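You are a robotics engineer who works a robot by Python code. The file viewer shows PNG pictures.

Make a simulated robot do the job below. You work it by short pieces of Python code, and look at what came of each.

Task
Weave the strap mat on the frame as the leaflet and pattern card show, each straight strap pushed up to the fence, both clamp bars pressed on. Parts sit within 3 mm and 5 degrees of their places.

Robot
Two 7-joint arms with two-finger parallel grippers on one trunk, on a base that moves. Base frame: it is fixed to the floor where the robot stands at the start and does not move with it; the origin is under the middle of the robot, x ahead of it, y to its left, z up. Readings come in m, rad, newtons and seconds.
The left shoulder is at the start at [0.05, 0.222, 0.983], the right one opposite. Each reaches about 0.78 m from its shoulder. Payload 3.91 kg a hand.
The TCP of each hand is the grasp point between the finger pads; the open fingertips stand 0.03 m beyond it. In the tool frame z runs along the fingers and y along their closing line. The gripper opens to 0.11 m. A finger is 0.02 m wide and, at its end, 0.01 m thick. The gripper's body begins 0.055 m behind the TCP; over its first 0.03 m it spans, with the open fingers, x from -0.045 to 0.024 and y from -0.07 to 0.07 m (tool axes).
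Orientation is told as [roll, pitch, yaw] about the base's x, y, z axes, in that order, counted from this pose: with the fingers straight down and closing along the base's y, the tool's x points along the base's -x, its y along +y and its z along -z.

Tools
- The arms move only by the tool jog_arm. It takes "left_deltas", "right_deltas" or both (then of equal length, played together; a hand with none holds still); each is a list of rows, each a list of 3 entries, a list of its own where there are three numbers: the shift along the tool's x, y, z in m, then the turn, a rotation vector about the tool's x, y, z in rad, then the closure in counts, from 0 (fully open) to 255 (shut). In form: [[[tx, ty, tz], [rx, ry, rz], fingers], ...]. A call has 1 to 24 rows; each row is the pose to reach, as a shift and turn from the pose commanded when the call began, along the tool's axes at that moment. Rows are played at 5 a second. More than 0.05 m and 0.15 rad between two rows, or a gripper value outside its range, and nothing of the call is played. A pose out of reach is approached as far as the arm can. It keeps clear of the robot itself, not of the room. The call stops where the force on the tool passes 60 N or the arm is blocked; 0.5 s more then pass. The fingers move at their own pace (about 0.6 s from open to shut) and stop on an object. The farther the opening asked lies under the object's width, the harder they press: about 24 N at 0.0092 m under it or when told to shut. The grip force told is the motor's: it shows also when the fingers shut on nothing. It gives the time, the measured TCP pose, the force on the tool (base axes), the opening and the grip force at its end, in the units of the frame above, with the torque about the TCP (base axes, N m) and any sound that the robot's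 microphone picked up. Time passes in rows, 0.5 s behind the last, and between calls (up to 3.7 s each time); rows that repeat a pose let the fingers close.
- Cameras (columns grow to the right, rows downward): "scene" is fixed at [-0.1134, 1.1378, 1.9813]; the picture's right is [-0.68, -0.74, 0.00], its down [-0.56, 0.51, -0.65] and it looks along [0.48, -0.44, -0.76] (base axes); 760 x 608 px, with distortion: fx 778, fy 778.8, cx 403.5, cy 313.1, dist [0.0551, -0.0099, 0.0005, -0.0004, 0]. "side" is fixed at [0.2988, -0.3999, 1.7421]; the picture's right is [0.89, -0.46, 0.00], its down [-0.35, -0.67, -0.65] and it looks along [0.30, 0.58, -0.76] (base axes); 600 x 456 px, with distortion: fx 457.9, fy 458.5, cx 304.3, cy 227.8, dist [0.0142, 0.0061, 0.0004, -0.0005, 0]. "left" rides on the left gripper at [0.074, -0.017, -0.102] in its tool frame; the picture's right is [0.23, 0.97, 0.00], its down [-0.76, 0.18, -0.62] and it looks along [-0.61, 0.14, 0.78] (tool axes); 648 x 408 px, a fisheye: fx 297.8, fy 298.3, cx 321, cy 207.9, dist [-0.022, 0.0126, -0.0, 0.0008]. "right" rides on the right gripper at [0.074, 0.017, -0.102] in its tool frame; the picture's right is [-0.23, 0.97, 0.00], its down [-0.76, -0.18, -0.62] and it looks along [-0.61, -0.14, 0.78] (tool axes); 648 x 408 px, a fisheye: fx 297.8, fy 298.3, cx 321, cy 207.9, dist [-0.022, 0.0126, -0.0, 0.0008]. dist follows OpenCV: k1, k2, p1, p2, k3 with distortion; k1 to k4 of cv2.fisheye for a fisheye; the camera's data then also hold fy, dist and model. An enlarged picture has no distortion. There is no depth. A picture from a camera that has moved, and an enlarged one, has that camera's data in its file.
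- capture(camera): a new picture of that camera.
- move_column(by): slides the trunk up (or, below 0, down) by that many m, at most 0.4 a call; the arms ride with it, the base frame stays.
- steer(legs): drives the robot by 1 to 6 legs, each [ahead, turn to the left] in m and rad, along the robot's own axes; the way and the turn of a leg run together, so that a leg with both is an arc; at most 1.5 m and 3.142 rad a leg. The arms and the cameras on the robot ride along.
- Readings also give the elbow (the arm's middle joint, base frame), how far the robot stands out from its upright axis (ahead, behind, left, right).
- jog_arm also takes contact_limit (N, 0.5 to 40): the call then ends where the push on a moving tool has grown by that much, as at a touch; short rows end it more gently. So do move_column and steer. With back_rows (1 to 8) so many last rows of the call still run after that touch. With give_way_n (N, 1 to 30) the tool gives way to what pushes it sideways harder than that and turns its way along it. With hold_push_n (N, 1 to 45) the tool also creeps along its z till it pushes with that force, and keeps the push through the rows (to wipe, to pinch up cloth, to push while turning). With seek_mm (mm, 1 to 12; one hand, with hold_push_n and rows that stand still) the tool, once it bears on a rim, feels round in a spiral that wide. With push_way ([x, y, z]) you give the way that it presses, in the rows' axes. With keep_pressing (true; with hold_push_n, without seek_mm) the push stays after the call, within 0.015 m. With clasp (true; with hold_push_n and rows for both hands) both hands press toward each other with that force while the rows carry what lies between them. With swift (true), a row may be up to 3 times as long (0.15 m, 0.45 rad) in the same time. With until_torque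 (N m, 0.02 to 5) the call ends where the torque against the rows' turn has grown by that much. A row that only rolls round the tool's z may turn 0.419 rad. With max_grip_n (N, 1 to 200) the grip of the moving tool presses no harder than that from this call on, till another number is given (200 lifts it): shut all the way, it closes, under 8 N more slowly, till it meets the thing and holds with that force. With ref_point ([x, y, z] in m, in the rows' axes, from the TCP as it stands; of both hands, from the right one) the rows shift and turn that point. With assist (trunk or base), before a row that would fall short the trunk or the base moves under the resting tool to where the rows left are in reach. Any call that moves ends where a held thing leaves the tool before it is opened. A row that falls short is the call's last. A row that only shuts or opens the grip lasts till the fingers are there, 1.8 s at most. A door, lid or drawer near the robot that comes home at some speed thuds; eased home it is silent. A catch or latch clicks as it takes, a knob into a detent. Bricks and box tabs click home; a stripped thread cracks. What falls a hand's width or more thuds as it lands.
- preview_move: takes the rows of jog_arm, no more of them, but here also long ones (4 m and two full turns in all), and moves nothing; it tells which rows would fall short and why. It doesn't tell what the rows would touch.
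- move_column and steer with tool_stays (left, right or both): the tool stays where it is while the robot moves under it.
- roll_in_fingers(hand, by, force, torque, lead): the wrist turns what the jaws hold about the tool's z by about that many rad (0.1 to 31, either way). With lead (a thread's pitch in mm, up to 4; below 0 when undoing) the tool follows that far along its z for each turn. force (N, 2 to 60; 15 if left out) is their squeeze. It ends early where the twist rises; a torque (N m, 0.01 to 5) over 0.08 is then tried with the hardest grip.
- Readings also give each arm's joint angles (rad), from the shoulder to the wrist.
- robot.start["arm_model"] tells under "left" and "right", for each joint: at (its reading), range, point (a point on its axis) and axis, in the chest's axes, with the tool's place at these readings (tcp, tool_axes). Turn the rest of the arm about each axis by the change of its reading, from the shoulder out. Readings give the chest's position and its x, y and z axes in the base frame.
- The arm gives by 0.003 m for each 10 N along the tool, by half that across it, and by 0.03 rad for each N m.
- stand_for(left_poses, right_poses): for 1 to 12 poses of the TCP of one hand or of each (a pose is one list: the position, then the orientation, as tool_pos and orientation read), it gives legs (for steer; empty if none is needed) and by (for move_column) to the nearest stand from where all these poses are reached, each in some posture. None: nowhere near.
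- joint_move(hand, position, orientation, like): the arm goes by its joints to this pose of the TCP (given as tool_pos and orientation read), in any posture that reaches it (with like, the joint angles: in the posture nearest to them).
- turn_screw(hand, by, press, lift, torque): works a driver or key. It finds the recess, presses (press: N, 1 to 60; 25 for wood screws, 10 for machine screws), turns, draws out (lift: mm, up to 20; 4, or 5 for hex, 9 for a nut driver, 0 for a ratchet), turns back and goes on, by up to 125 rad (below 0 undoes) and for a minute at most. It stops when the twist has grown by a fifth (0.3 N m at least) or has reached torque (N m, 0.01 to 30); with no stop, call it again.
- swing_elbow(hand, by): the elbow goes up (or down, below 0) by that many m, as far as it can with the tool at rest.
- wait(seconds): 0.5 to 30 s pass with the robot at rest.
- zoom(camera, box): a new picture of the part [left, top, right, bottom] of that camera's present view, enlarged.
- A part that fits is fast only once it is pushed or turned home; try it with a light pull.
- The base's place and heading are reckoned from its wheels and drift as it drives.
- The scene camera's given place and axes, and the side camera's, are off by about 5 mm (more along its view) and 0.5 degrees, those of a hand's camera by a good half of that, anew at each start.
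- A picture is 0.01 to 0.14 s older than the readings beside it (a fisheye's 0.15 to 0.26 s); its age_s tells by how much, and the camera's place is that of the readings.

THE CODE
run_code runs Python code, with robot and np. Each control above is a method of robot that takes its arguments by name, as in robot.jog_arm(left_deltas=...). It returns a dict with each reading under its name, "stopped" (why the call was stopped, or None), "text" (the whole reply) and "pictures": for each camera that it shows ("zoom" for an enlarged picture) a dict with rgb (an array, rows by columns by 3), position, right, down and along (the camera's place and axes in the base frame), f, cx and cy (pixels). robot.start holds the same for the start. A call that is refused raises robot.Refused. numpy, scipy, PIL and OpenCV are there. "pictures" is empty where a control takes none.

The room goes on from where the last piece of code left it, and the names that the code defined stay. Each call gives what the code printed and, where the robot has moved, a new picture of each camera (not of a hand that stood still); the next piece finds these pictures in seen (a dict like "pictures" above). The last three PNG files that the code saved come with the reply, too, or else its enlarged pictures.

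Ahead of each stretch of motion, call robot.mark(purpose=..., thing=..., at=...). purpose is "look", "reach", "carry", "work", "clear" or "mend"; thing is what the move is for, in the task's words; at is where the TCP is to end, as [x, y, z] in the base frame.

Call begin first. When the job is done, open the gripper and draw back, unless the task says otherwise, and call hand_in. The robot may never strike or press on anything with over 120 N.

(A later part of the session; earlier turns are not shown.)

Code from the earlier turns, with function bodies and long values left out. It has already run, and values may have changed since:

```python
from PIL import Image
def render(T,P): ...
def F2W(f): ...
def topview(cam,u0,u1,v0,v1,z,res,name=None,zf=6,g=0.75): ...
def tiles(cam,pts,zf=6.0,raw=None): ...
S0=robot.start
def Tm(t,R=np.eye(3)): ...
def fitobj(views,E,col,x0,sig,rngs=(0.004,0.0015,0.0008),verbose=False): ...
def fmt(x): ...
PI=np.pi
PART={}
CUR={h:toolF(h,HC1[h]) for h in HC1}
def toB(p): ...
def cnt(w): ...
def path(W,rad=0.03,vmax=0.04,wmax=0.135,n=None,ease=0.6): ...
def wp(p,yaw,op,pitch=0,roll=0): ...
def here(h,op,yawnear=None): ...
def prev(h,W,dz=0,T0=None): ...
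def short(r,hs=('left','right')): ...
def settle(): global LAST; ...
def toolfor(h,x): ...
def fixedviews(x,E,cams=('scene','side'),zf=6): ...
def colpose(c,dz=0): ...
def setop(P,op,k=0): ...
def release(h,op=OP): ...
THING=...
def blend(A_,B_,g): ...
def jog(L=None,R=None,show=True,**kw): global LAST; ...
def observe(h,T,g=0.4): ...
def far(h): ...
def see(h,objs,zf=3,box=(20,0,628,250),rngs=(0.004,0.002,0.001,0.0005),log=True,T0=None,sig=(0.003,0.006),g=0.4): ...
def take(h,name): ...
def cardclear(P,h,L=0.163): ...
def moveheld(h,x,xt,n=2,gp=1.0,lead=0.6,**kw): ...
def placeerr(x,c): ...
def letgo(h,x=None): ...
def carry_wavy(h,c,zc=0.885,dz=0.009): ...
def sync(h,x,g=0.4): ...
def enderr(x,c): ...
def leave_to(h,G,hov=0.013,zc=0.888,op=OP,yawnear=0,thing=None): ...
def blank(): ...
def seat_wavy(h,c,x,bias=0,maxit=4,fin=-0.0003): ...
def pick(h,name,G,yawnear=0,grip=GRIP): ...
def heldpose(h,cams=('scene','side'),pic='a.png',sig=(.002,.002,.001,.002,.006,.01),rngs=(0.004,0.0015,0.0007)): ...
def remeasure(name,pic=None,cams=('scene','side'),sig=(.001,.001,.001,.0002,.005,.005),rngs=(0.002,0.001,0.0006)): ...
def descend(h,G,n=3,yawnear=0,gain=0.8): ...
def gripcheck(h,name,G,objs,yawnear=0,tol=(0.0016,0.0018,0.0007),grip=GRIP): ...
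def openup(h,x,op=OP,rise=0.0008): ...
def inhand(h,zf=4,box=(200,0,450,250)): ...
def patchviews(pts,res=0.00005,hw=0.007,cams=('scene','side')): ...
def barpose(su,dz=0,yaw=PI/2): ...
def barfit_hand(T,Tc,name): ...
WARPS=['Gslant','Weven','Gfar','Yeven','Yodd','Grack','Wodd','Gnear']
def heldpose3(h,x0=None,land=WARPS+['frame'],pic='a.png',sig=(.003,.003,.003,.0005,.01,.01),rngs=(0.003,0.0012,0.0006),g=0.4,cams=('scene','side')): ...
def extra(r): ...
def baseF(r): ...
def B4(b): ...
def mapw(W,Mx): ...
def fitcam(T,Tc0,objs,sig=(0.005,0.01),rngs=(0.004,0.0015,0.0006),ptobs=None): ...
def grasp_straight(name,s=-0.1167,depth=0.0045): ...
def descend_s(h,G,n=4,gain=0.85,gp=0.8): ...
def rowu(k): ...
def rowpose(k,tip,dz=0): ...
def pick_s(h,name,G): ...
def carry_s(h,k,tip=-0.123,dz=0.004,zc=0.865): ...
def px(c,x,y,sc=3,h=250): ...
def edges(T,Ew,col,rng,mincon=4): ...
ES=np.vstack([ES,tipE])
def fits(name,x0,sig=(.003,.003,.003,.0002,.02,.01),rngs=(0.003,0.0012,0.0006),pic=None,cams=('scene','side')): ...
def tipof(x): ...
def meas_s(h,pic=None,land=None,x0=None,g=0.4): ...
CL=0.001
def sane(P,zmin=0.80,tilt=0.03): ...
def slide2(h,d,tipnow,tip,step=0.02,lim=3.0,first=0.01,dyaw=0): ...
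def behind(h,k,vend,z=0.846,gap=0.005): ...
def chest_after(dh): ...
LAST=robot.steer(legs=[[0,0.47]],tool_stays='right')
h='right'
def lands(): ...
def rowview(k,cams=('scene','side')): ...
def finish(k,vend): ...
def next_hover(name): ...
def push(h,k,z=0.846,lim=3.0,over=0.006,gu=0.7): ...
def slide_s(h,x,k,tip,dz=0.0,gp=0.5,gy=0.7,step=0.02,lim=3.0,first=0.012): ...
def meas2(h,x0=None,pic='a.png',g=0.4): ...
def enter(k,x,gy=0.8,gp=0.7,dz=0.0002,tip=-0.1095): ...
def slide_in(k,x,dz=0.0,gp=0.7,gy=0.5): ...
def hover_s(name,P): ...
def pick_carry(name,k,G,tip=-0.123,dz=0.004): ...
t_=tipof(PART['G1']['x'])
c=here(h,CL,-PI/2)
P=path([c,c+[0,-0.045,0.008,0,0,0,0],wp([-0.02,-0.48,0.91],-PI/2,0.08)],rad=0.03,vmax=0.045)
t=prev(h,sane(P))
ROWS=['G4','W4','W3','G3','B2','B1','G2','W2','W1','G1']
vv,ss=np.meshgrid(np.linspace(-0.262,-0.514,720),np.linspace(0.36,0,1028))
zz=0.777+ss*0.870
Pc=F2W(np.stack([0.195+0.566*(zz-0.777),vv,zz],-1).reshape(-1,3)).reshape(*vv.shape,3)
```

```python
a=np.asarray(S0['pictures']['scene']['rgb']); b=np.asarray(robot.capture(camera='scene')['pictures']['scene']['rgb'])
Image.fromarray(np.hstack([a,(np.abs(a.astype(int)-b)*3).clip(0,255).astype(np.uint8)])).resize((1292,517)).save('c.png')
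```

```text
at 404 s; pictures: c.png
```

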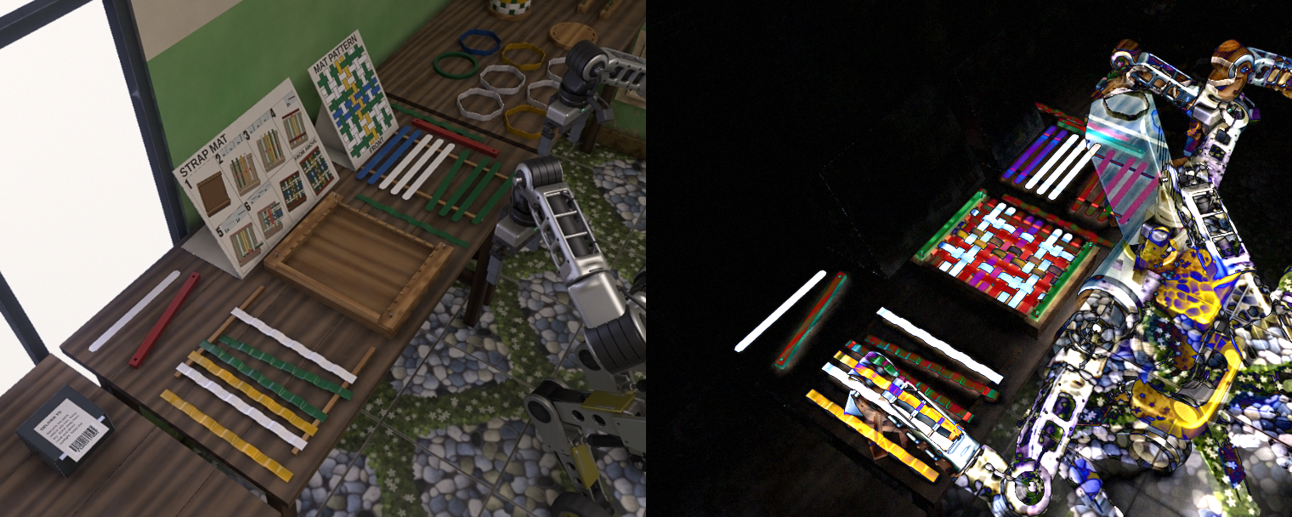

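Request:
hand_in()

```text
Handed in.
```

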